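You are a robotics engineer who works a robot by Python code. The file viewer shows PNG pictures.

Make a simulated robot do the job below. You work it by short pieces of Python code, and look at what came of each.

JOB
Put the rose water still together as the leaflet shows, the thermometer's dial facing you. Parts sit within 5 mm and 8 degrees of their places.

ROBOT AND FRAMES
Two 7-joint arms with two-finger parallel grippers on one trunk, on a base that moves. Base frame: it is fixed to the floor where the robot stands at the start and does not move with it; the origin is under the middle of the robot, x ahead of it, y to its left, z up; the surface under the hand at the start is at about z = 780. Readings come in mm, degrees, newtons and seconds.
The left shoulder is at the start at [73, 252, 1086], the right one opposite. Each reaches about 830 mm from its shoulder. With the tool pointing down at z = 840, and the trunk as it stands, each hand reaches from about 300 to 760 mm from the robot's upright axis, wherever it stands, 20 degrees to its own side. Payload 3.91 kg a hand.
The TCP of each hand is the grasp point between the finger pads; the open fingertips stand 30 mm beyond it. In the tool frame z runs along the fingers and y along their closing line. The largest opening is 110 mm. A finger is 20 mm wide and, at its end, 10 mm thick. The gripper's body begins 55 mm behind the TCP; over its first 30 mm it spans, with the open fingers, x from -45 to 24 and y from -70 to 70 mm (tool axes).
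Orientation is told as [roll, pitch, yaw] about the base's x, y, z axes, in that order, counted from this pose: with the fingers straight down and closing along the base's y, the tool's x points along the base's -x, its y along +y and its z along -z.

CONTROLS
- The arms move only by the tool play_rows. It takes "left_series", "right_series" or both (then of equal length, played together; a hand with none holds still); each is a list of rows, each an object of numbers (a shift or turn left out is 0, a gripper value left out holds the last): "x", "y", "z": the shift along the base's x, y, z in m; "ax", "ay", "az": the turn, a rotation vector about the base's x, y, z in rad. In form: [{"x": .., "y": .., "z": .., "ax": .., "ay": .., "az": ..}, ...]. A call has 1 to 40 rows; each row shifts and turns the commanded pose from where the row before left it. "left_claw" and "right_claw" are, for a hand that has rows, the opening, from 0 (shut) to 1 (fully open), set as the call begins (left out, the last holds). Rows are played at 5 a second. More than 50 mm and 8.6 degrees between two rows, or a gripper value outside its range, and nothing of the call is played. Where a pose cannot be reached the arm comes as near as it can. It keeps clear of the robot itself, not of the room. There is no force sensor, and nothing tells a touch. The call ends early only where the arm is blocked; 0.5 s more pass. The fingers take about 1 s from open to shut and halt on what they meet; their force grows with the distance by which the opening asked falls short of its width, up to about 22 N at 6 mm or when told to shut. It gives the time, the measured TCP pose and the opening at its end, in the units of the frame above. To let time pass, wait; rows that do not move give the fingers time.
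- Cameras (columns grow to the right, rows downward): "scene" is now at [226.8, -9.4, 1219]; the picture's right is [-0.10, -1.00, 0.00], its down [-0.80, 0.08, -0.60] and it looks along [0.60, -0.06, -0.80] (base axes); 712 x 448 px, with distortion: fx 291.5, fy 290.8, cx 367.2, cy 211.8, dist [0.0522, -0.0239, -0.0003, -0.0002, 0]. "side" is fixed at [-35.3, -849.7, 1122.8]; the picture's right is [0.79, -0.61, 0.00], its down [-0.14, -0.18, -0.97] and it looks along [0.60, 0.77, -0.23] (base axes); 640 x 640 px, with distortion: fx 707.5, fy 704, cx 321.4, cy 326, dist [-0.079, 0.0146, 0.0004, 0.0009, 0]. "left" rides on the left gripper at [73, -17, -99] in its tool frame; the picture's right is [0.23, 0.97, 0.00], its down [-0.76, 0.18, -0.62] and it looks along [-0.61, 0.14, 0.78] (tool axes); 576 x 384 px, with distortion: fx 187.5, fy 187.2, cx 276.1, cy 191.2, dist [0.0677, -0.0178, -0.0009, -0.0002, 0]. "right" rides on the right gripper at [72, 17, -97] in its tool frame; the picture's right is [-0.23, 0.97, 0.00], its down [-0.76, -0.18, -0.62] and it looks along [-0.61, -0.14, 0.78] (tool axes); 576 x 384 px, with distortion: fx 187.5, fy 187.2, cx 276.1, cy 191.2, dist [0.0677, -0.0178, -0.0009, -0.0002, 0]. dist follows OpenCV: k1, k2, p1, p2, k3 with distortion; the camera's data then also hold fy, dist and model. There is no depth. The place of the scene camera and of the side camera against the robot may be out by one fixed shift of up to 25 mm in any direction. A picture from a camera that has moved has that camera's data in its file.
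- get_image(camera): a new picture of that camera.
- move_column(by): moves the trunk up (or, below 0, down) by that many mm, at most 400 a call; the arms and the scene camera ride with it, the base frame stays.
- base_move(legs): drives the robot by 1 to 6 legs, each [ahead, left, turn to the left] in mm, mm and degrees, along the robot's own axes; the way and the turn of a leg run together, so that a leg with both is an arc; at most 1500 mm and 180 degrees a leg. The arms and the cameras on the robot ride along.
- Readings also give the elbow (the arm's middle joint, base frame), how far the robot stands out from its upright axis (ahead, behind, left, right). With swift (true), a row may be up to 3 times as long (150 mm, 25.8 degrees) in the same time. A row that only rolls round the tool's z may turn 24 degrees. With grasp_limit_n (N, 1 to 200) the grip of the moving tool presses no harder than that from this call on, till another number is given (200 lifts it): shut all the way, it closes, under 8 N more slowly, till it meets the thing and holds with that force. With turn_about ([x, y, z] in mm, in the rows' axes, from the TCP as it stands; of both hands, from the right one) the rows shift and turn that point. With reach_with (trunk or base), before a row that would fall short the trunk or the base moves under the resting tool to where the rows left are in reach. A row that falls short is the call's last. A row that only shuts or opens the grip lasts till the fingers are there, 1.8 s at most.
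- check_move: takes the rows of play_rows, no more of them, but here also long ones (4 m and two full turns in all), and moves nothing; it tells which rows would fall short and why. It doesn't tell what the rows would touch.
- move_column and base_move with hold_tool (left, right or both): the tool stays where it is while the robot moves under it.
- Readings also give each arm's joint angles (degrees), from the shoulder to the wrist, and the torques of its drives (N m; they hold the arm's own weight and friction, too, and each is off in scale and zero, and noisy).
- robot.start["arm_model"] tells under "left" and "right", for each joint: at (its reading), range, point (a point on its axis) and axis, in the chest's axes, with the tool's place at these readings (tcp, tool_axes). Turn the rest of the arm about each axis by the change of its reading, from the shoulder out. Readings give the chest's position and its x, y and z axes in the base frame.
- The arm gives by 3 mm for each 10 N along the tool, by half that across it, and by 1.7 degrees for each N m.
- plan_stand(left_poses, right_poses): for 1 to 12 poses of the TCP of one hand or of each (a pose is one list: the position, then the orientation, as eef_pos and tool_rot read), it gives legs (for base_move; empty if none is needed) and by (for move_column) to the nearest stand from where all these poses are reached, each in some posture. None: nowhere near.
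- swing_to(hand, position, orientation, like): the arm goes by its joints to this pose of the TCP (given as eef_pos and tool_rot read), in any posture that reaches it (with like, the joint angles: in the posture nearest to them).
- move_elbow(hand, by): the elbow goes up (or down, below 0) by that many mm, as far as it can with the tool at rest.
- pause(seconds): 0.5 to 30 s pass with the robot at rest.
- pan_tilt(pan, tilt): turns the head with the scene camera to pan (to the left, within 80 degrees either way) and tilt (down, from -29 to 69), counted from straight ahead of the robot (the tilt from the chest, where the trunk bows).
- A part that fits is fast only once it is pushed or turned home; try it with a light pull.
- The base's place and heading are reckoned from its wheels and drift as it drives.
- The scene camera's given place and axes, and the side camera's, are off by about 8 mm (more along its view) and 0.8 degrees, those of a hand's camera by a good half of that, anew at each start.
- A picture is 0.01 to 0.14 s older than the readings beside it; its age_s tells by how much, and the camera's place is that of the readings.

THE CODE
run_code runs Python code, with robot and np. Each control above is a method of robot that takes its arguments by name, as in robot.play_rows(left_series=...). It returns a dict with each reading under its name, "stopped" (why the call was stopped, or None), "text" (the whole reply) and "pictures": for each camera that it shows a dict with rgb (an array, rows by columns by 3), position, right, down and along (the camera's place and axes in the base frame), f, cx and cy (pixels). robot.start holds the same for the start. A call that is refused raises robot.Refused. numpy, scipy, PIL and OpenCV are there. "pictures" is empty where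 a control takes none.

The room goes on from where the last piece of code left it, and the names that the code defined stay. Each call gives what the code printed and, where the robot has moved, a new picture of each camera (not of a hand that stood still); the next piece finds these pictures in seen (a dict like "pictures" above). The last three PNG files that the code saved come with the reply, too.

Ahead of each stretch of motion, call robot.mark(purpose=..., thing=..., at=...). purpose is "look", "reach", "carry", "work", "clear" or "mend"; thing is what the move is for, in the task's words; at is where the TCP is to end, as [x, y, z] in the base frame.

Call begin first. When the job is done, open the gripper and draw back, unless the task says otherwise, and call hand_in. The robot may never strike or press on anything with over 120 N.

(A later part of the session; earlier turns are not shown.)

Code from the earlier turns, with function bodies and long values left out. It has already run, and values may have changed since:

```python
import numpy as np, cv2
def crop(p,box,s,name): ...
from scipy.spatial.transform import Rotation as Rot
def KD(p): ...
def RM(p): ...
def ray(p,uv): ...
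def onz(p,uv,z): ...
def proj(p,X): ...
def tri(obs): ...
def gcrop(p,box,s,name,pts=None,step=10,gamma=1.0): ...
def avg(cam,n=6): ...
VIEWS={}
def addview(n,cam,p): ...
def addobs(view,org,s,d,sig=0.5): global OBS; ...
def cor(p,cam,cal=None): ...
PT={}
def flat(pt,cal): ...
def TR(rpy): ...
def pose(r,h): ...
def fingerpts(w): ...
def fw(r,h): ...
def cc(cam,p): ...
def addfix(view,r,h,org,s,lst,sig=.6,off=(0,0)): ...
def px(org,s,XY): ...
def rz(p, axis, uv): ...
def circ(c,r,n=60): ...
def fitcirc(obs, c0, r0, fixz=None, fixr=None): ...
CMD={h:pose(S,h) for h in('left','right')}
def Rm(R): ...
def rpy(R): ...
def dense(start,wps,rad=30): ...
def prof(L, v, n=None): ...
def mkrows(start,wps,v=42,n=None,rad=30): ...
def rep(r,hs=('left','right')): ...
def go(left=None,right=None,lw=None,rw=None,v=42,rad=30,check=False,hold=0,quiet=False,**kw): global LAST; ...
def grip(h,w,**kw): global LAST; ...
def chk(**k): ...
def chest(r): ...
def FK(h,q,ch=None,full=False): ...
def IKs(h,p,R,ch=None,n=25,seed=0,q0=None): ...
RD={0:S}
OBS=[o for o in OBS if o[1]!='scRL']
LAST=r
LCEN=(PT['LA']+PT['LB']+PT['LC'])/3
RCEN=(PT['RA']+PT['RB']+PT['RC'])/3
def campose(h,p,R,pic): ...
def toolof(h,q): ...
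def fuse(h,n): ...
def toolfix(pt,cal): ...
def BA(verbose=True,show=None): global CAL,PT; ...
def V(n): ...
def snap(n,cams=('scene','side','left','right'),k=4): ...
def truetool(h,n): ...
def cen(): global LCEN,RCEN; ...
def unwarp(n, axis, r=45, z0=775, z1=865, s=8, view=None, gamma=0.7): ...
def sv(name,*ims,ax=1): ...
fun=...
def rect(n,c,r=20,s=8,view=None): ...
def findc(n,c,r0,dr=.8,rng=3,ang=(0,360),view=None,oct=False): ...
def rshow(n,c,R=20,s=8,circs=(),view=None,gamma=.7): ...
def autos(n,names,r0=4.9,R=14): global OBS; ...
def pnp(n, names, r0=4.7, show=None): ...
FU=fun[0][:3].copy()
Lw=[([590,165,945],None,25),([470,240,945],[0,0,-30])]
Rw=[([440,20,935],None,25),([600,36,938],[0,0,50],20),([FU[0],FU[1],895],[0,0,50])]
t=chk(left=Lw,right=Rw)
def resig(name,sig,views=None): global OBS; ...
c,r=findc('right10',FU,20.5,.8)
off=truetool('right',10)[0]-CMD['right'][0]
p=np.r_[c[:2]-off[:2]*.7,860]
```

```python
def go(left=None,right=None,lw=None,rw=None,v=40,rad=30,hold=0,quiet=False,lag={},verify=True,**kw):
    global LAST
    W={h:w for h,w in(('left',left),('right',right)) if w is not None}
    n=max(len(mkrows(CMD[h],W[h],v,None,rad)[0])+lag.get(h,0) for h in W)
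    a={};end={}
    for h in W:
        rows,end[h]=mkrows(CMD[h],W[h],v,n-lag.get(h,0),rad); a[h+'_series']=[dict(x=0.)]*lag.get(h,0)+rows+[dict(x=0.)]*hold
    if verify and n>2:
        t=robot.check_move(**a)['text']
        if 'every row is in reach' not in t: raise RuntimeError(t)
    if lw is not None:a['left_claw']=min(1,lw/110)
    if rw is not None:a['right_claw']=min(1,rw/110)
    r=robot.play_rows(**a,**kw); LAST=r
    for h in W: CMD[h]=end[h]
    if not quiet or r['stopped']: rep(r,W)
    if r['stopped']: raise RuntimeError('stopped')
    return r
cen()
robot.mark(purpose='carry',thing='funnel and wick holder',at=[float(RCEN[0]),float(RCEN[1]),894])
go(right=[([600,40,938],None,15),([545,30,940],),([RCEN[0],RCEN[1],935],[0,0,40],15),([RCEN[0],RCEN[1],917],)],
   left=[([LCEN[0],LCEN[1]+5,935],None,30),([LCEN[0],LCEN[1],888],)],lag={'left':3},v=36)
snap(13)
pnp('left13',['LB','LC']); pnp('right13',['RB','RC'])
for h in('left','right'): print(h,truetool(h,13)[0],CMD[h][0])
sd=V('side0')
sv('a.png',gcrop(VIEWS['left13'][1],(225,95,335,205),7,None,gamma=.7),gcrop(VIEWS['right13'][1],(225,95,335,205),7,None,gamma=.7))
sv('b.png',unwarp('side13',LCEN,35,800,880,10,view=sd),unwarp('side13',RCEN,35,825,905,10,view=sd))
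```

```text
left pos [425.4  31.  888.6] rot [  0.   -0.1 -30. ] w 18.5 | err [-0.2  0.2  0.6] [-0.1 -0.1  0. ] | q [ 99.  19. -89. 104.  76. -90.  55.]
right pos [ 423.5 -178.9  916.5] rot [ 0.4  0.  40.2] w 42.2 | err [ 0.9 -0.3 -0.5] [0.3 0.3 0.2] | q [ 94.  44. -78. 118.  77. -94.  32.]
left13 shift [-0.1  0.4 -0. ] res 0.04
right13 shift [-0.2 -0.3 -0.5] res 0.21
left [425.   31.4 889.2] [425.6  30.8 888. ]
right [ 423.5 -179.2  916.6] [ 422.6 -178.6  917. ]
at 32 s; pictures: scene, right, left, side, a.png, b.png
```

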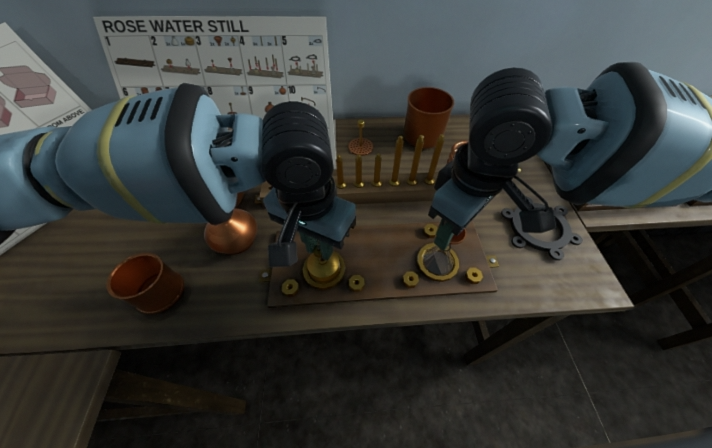

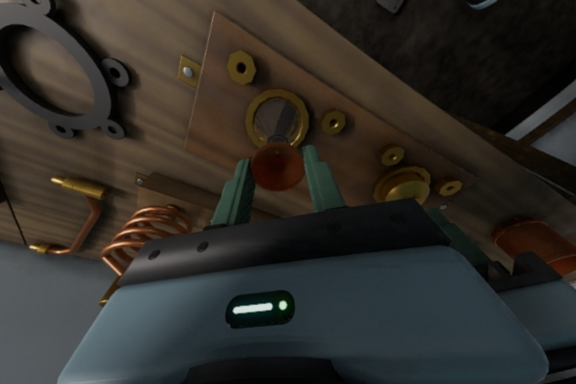

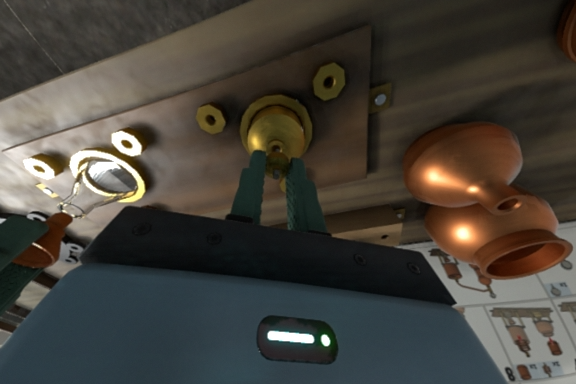

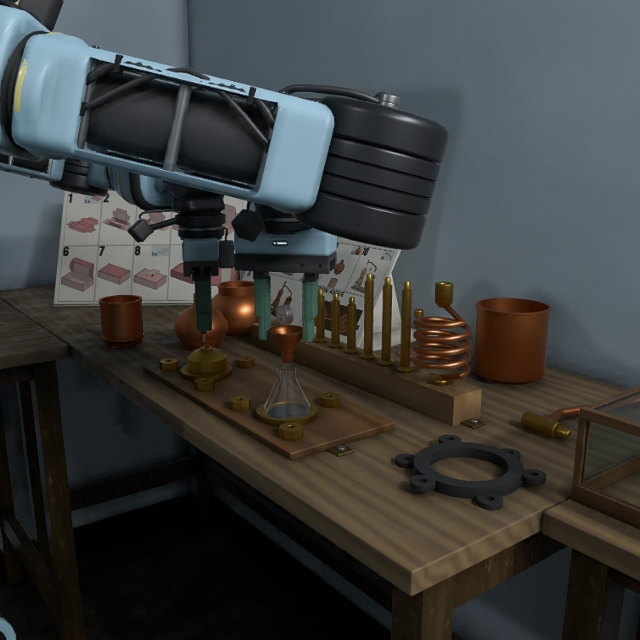

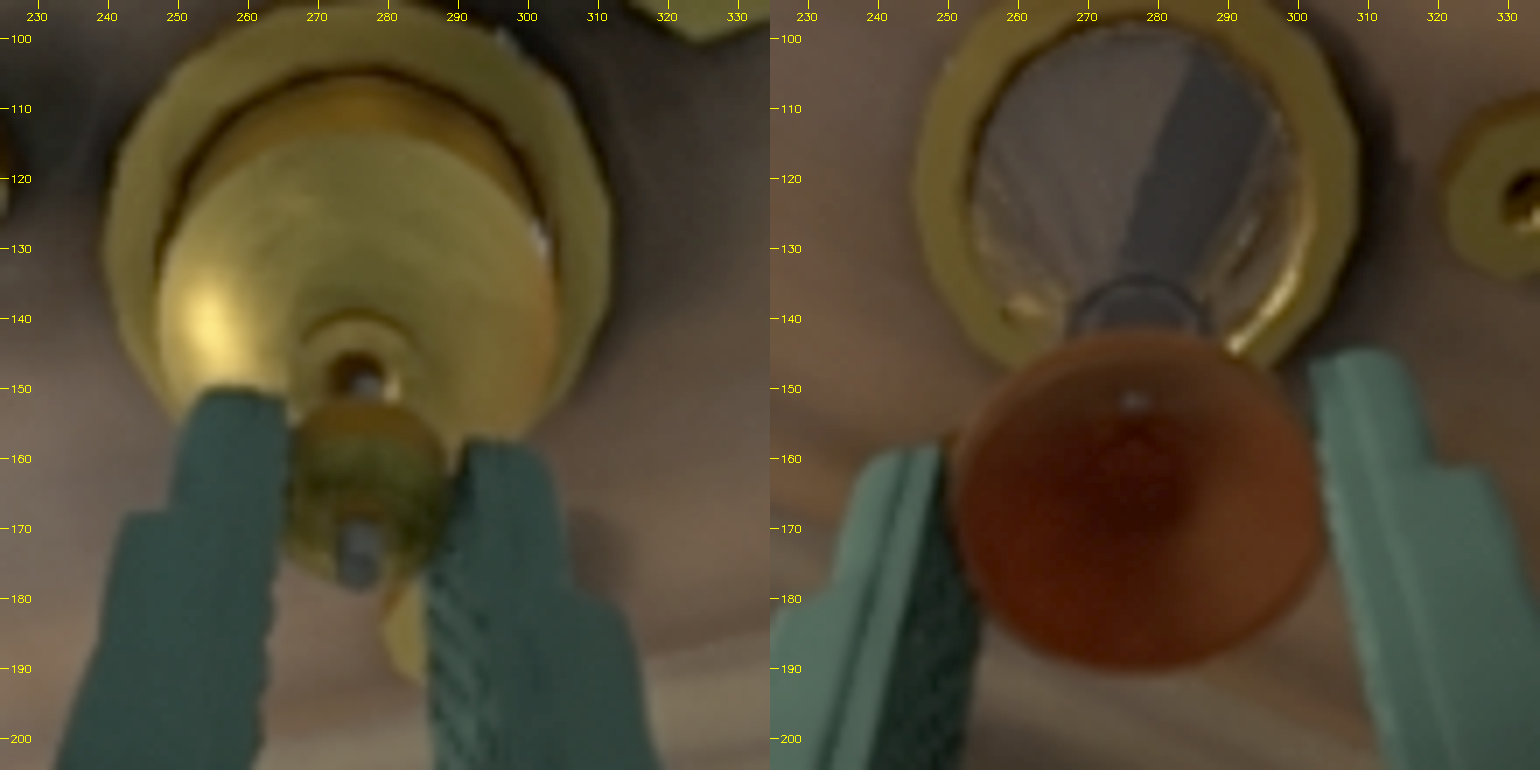

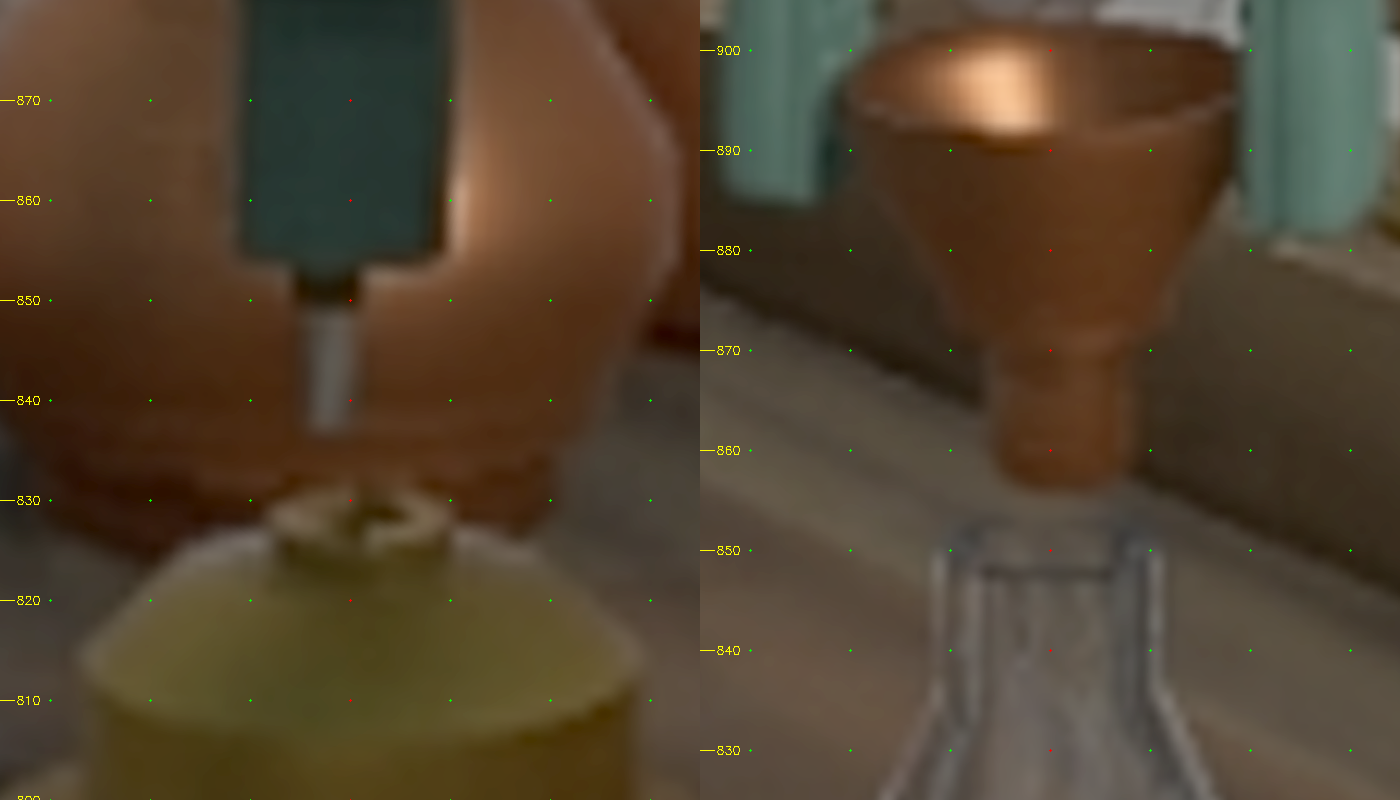

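```python
def eside(axis,p=None):
    p=p or V('side0'); d=np.array(axis[:2])-p['position'][:2]; d/=np.linalg.norm(d); return np.array([d[1],-d[0]])
L=V('left13')
tip=onz(L,px((225,95),7,(367,385)),836.5); hole=findc('left13',np.r_[LCEN[:2],828],8.3,.6); hole2=onz(L,px((225,95),7,(357,378)),828)
top=onz(L,px((225,95),7,(357,570)),889-13.5)
print('tip',tip,'top',top,'hole',hole,hole2,'side right',eside(LCEN), 'cam-diff along side',(hole2-tip)[:2]@eside(LCEN))
R_=V('right13'); fr=findc('right13',np.r_[RCEN[:2],896.3],21,.8); print('funnel',fr)
print('flask',fitcirc([(R_,px((225,95),7,[(1066-770,332),(1085-770,295),(1140-770,273),(1195-770,293),(1215-770,330)]))],[422,-179,850],11,fixz=850,fixr=11.2))
sv('a.png',unwarp('left13',RCEN,35,825,905,10),gcrop(VIEWS['left13'][1],(260,135,292,165),22,None,gamma=.7))
print(eside(RCEN),eside(RCEN,L))
```

```text
tip [423.5  33.  836.5] top [424.9  31.5 875.5] hole (array([426.3,  30.4, 828. ]), np.float64(8.466216127763577)) [426.2  30.8 828. ] side right [ 0.9 -0.5] cam-diff along side 3.362834801284864
funnel (array([ 423.7, -177.8,  896.3]), np.float64(20.812196717942776))
flask (array([ 423.3, -177.9,  850. ,   11.2]), np.float64(0.2778028478445271))
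[ 0.8 -0.6] [-1.  -0.3]
at 32 s; pictures: a.png
```

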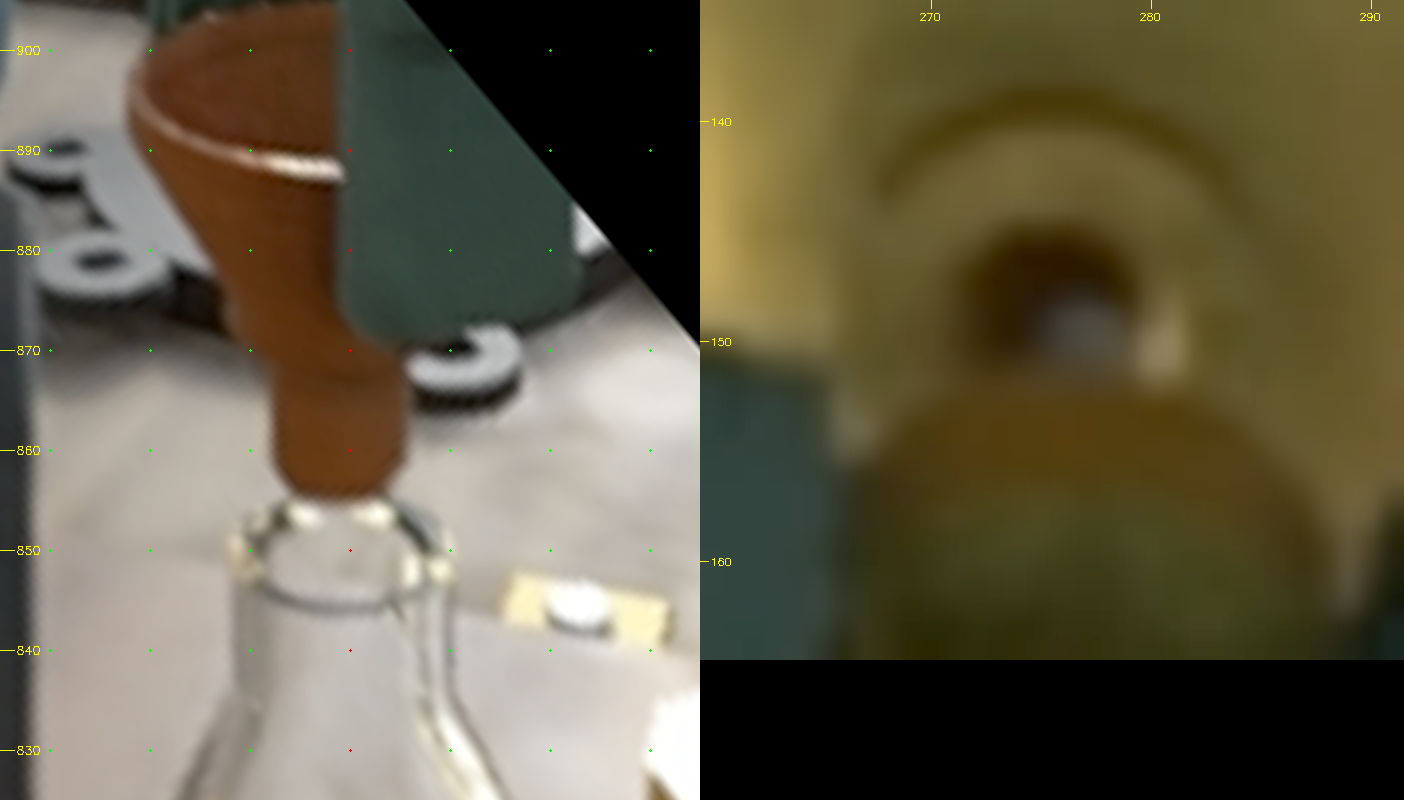

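```python
def turned(h,w): return Rot.from_rotvec(w).as_matrix()@CMD[h][1]
pl=CMD['left'][0]+[1.4,-1.0,0]; pr=CMD['right'][0]+[-.5,1,0]
robot.mark(purpose='carry',thing='wick holder and funnel',at=[float(pl[0]),float(pl[1]),860])
go(left=[(pl+[0,0,-5],turned('left',[-.025,-.024,0]),1),(np.r_[pl[:2],858.5],)],right=[(pr+[0,0,-4],None,1),(np.r_[pr[:2],893.5],)],v=7)
snap(14)
for h in('left','right'): print(RD[13][h+'_joint torques'],LAST[h+'_joint torques'])
sd=V('side0')
sv('b.png',unwarp('side14',LCEN,35,800,880,10,view=sd),unwarp('side14',RCEN,35,825,905,10,view=sd))
sv('a.png',gcrop(VIEWS['left14'][1],(225,105,335,205),7,None,gamma=.7),unwarp('left14',RCEN,35,825,905,9))
```

```text
left pos [427.1  29.7 862.8] rot [ -0.6  -1.9 -29.9] w 18.5 | err [ 0.1 -0.1  4.3] [-0.   0.   0.1] | q [ 96.  20. -90. 104.  71. -86.  54.]
right pos [ 422.5 -178.4  894.8] rot [ 0.4  0.  40.2] w 42.2 | err [ 0.4 -0.8  1.3] [0.3 0.3 0.2] | q [ 92.  44. -80. 117.  74. -92.  31.]
[17.46, 3.05, 6.81, 4.3, 0.0, 0.05, -0.06] [14.81, 2.07, 5.05, 3.68, -0.19, 0.29, -0.1]
[18.68, 0.83, 9.67, 1.85, -0.11, 0.08, 0.04] [19.97, 0.89, 9.3, 2.16, 0.03, -0.03, 0.02]
at 34 s; pictures: scene, right, left, side, b.png, a.png
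```

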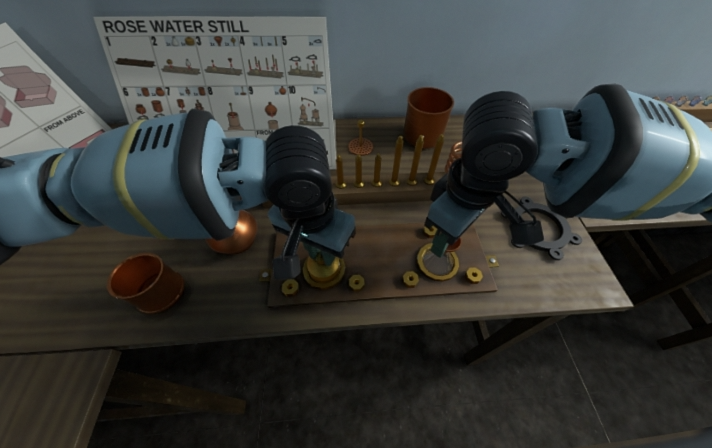

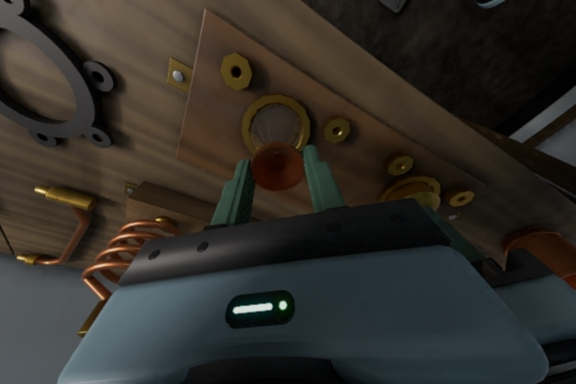

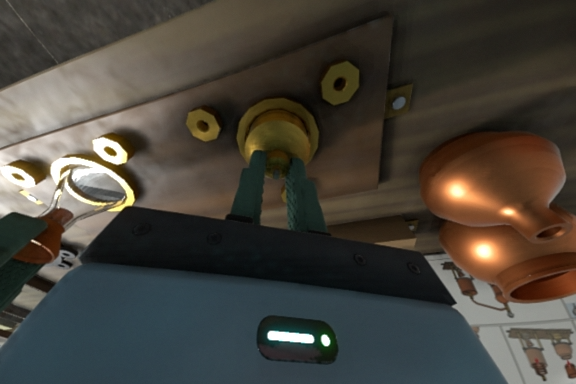

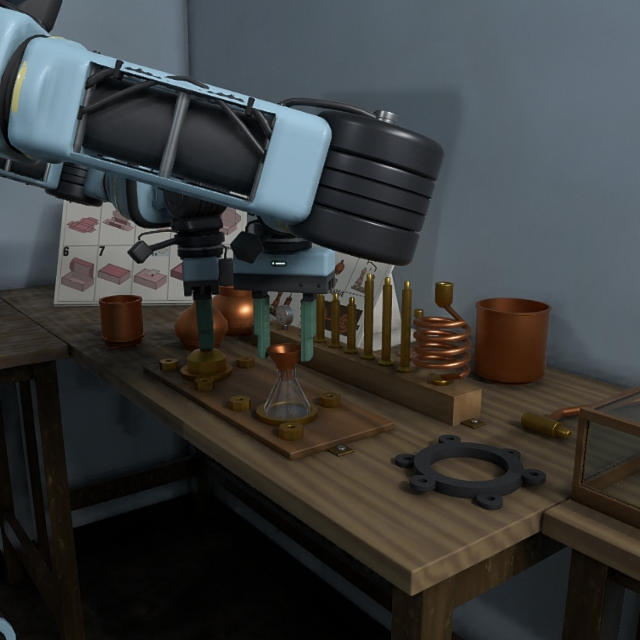

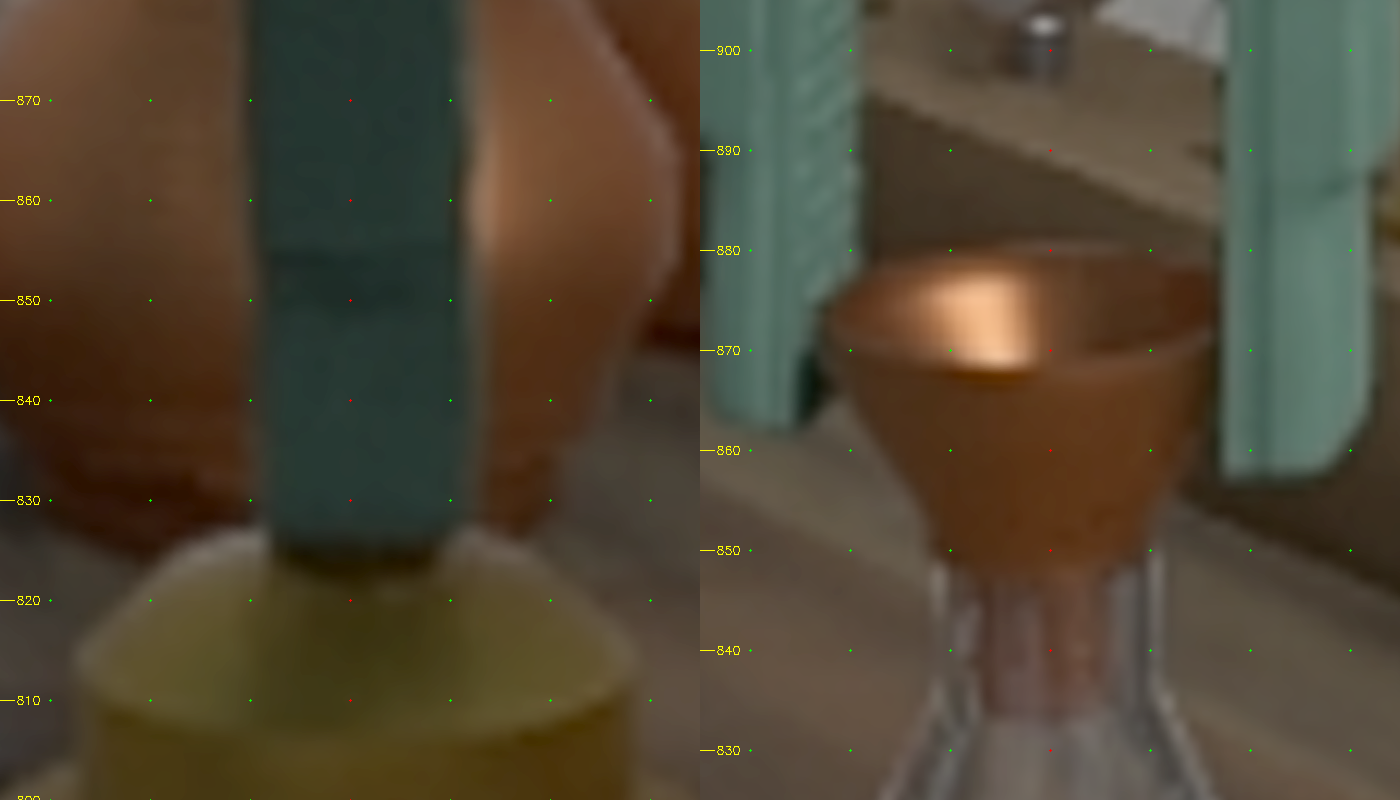

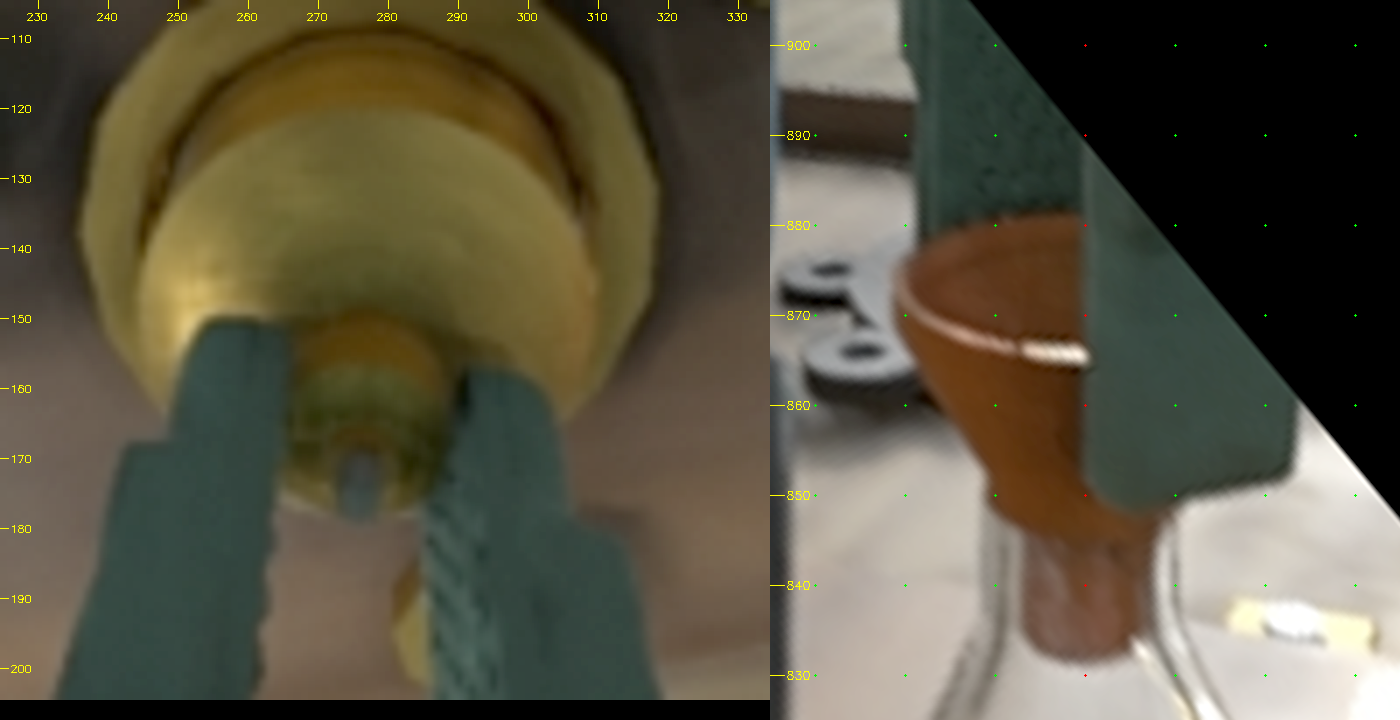

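```python
pnp('left14',['LB','LC']); print(truetool('left',14)[0])
robot.mark(purpose='work',thing='wick holder',at=[427,30,860])
go(left=[(CMD['left'][0]+[0,0,-3],)],hold=1)
snap(15,('left',)); pnp('left15',['LB','LC']); print(truetool('left',15)[0],LAST['left_joint torques'])
sv('a.png',gcrop(VIEWS['left14'][1],(245,135,310,190),11,None,gamma=.7),gcrop(VIEWS['left15'][1],(245,135,310,190),11,None,gamma=.7))
```

```text
left14 shift [ 0.   0.9 -0.5] res 0.15
[426.5  30.6 861.9]
left pos [427.2  29.  859.7] rot [ -0.6  -1.9 -29.9] w 18.5 | err [ 0.2 -0.8  4.2] [-0.   0.   0.1] | q [ 96.  20. -90. 103.  71. -86.  54.]
left15 shift [-0.4  0.8  0.1] res 0.08
[426.7  30.5 859.8] [13.77, 2.14, 4.38, 3.49, -0.19, 0.3, -0.11]
at 35 s; pictures: scene, side, a.png
```

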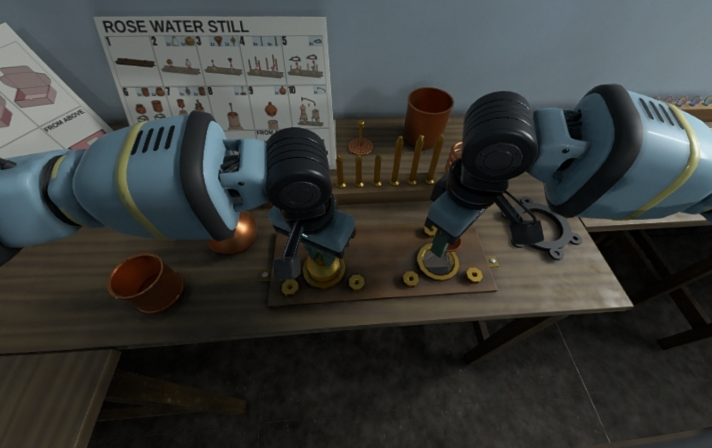

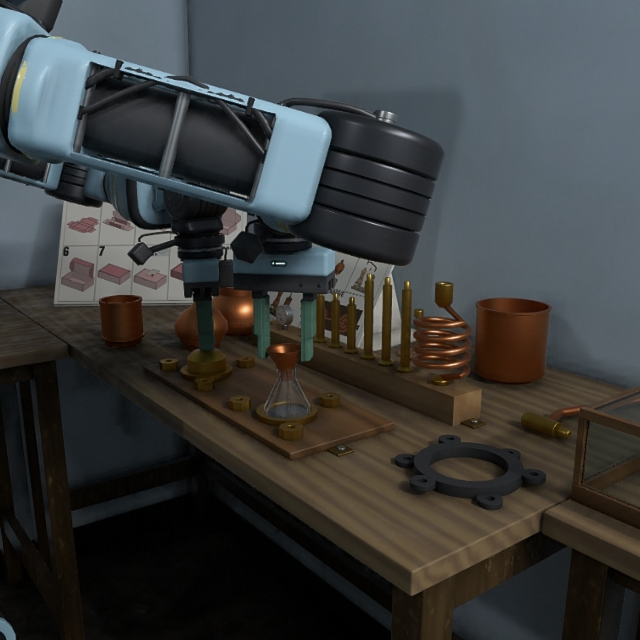

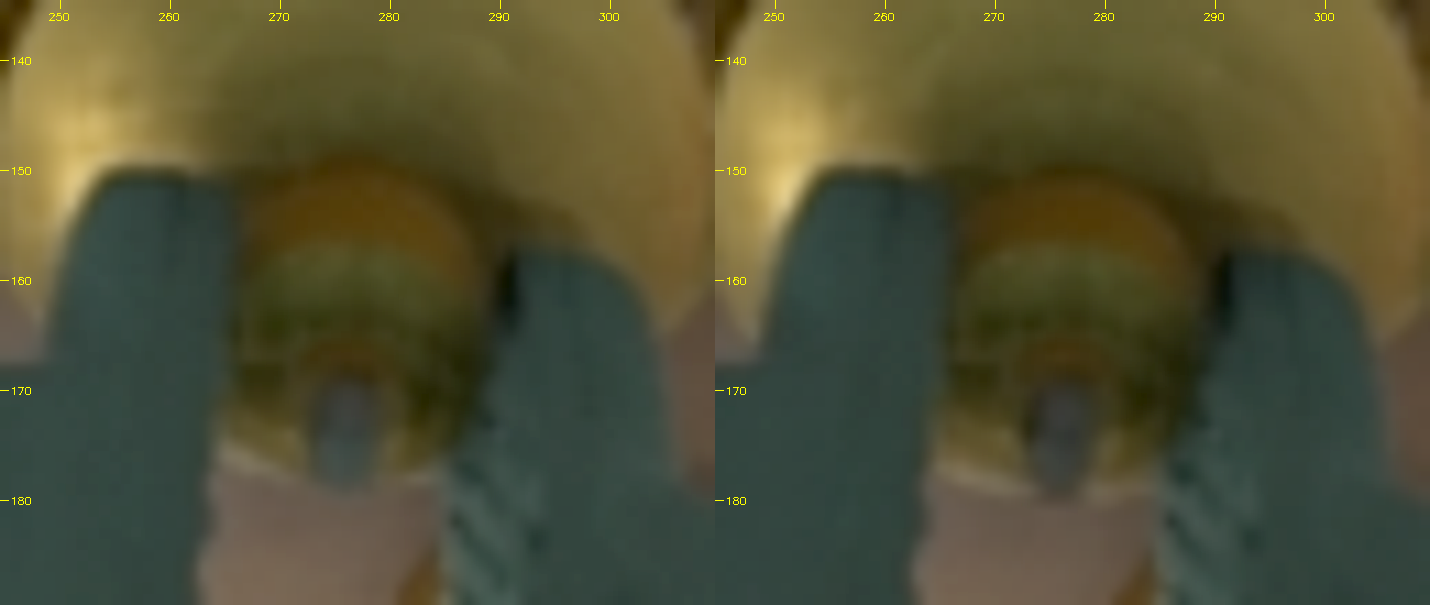

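```python
robot.mark(purpose='work',thing='wick holder and funnel',at=[427,30,859])
pnp('right14',['RB','RC']); print(truetool('right',14)[0])
go(left=[(CMD['left'][0]+[0,0,-3],)],right=[(CMD['right'][0]+[0,0,-6],)],hold=1,grasp_limit_n=200)
snap(16); pnp('left16',['LB','LC']); pnp('right16',['RB','RC'])
for h in('left','right'): print(truetool(h,16)[0],CMD[h][0],LAST[h+'_joint torques'])
sd=V('side0')
sv('b.png',unwarp('side14',RCEN,32,785,885,8,view=sd),unwarp('side16',RCEN,32,785,885,8,view=sd))
sv('a.png',gcrop(VIEWS['left15'][1],(245,135,310,190),11,None,gamma=.7),gcrop(VIEWS['left16'][1],(245,135,310,190),11,None,gamma=.7))
```

```text
right14 shift [-0.5  0.1 -0.7] res 0.14
[ 422.5 -178.2  893.4]
left pos [427.4  30.4 858.7] rot [ -0.3  -2.1 -29.7] w 18.5 | err [0.4 0.6 6.2] [ 0.1 -0.3  0.3] | q [ 96.  20. -91. 104.  71. -85.  55.]
right pos [ 422.3 -177.   893.7] rot [ 0.2 -0.3 40.2] w 42.1 | err [0.2 0.6 6.2] [ 0.3 -0.1  0.2] | q [ 92.  44. -81. 117.  74. -91.  32.]
left16 shift [0.3 0.7 0.7] res 0.17
right16 shift [-0.4 -0.6 -0.2] res 0.24
[426.7  30.4 859.2] [427.   29.8 852.5] [11.52, 2.58, 2.22, 3.98, 0.44, 0.47, -0.07]
[ 422.3 -178.   892.9] [ 422.1 -177.6  887.5] [13.95, 0.58, 5.52, 1.59, 0.23, 0.1, 0.06]
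at 35 s; pictures: scene, side, b.png, a.png
```

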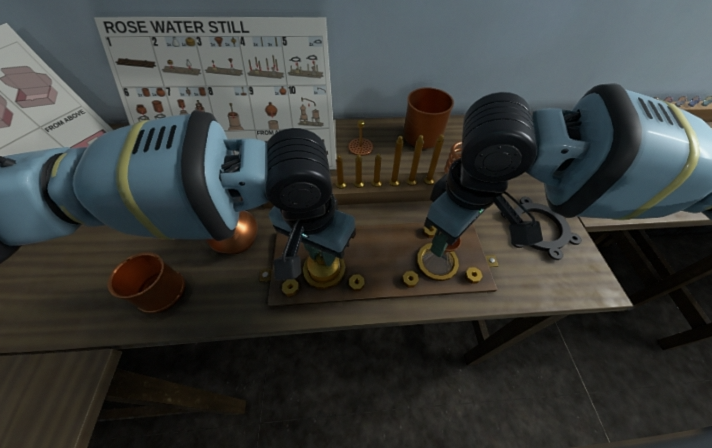

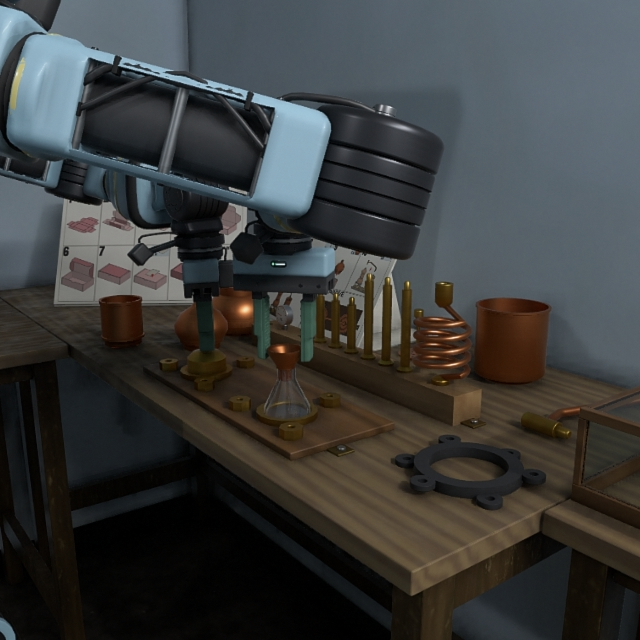

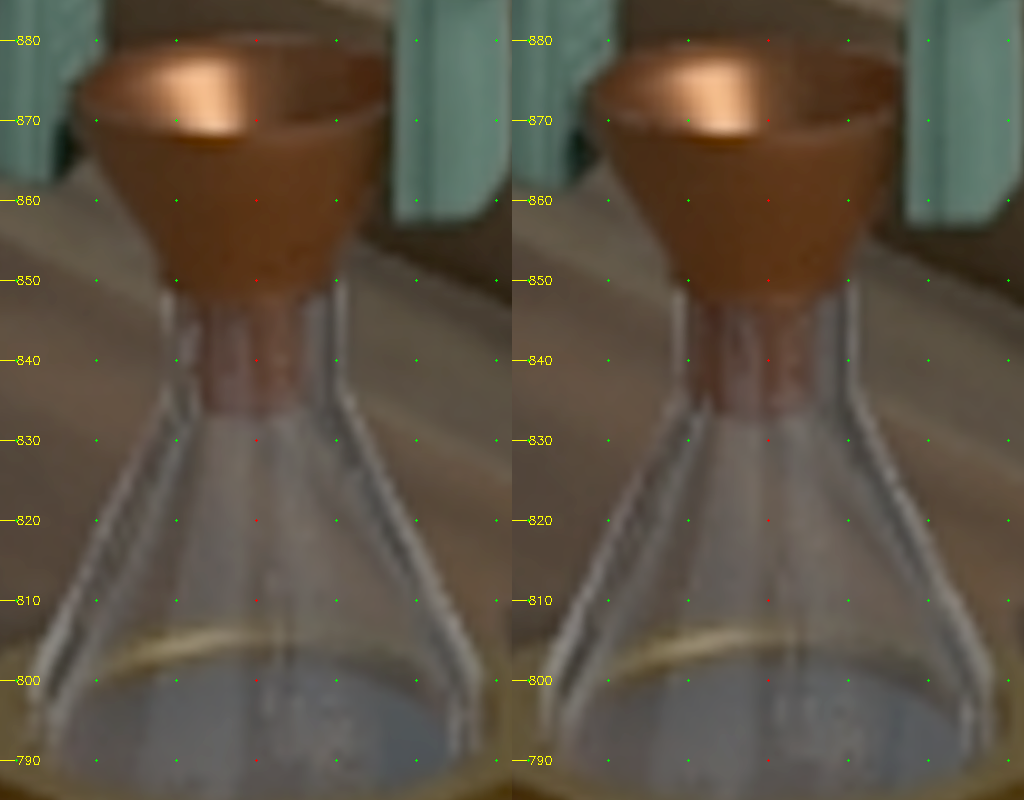

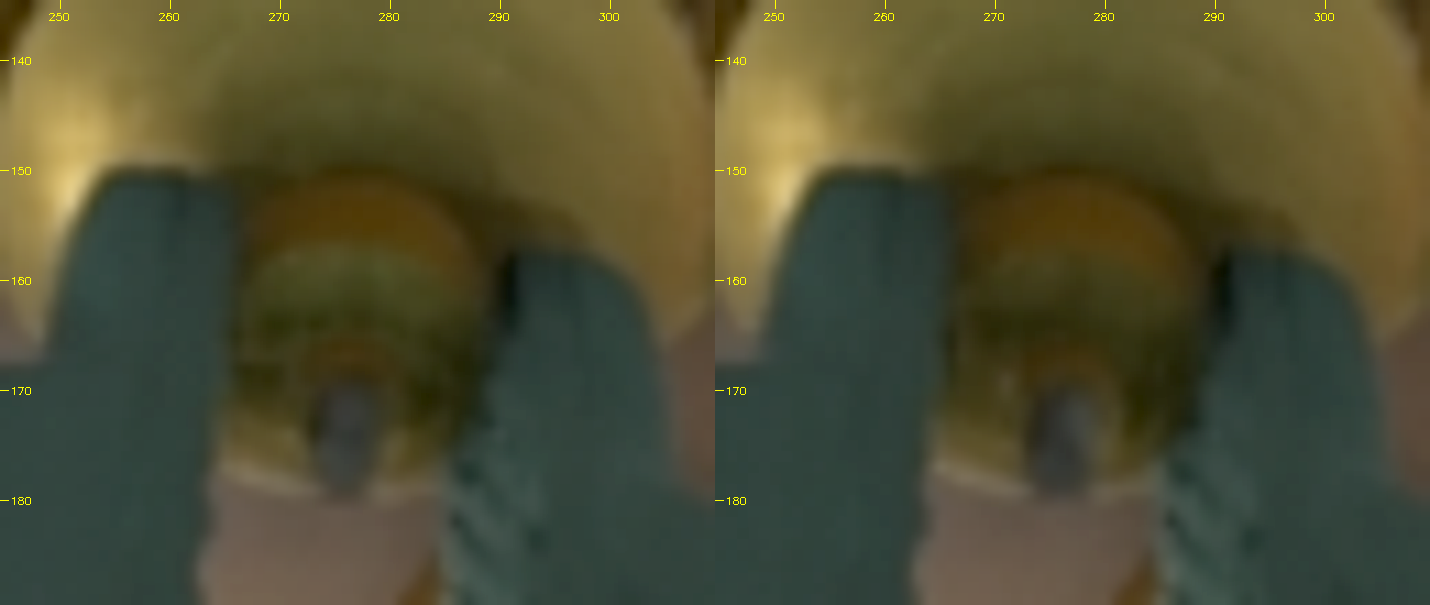

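```python
robot.mark(purpose='clear',thing='wick holder and funnel',at=[427,30,900])
go(left=[(CMD['left'][0]+[0,0,5],)],right=[(CMD['right'][0]+[0,0,5],)],lw=25,rw=52,hold=1,quiet=True)
go(left=[([427,30,895],[0,0,-30])],right=[([422,-178,930],)],v=25,quiet=True)
s1=PT['s1'];l3=PT['l3']; print(s1,l3)
robot.mark(purpose='reach',thing='short leg and long leg',at=[float(s1[0]),float(s1[1]),897])
go(left=[([470,25,945],None,30),([s1[0],s1[1],942],[0,0,0])],right=[([470,-190,982],None,30),([l3[0],l3[1],980],[0,0,0])],rw=25,v=36)
snap(17)
gcrop(VIEWS['left17'][1],(120,20,420,220),5,'a.png',gamma=.7,pts=proj(V('left17'),np.array(list(PT.values()))))
gcrop(VIEWS['right17'][1],(150,20,450,220),5,'b.png',gamma=.7,pts=proj(V('right17'),np.array(list(PT.values()))))
```

```text
[603.2  -8.4 898.5] [ 601.3 -197.9  939.2]
left pos [603.1  -7.8 942.1] rot [-0.1  0.   0. ] w 25.4 | err [-0.1  0.6  0.1] [-0.1 -0.  -0. ] | q [106.  -2. -82.  49.  79. -91.  51.]
right pos [ 601.5 -198.   979.9] rot [0.1 0.2 0.1] w 24.9 | err [ 0.2 -0.1 -0.1] [0.1 0.2 0.1] | q [104.  28. -74.  73.  79. -99.  43.]
at 40 s; pictures: scene, right, left, side, a.png, b.png
```

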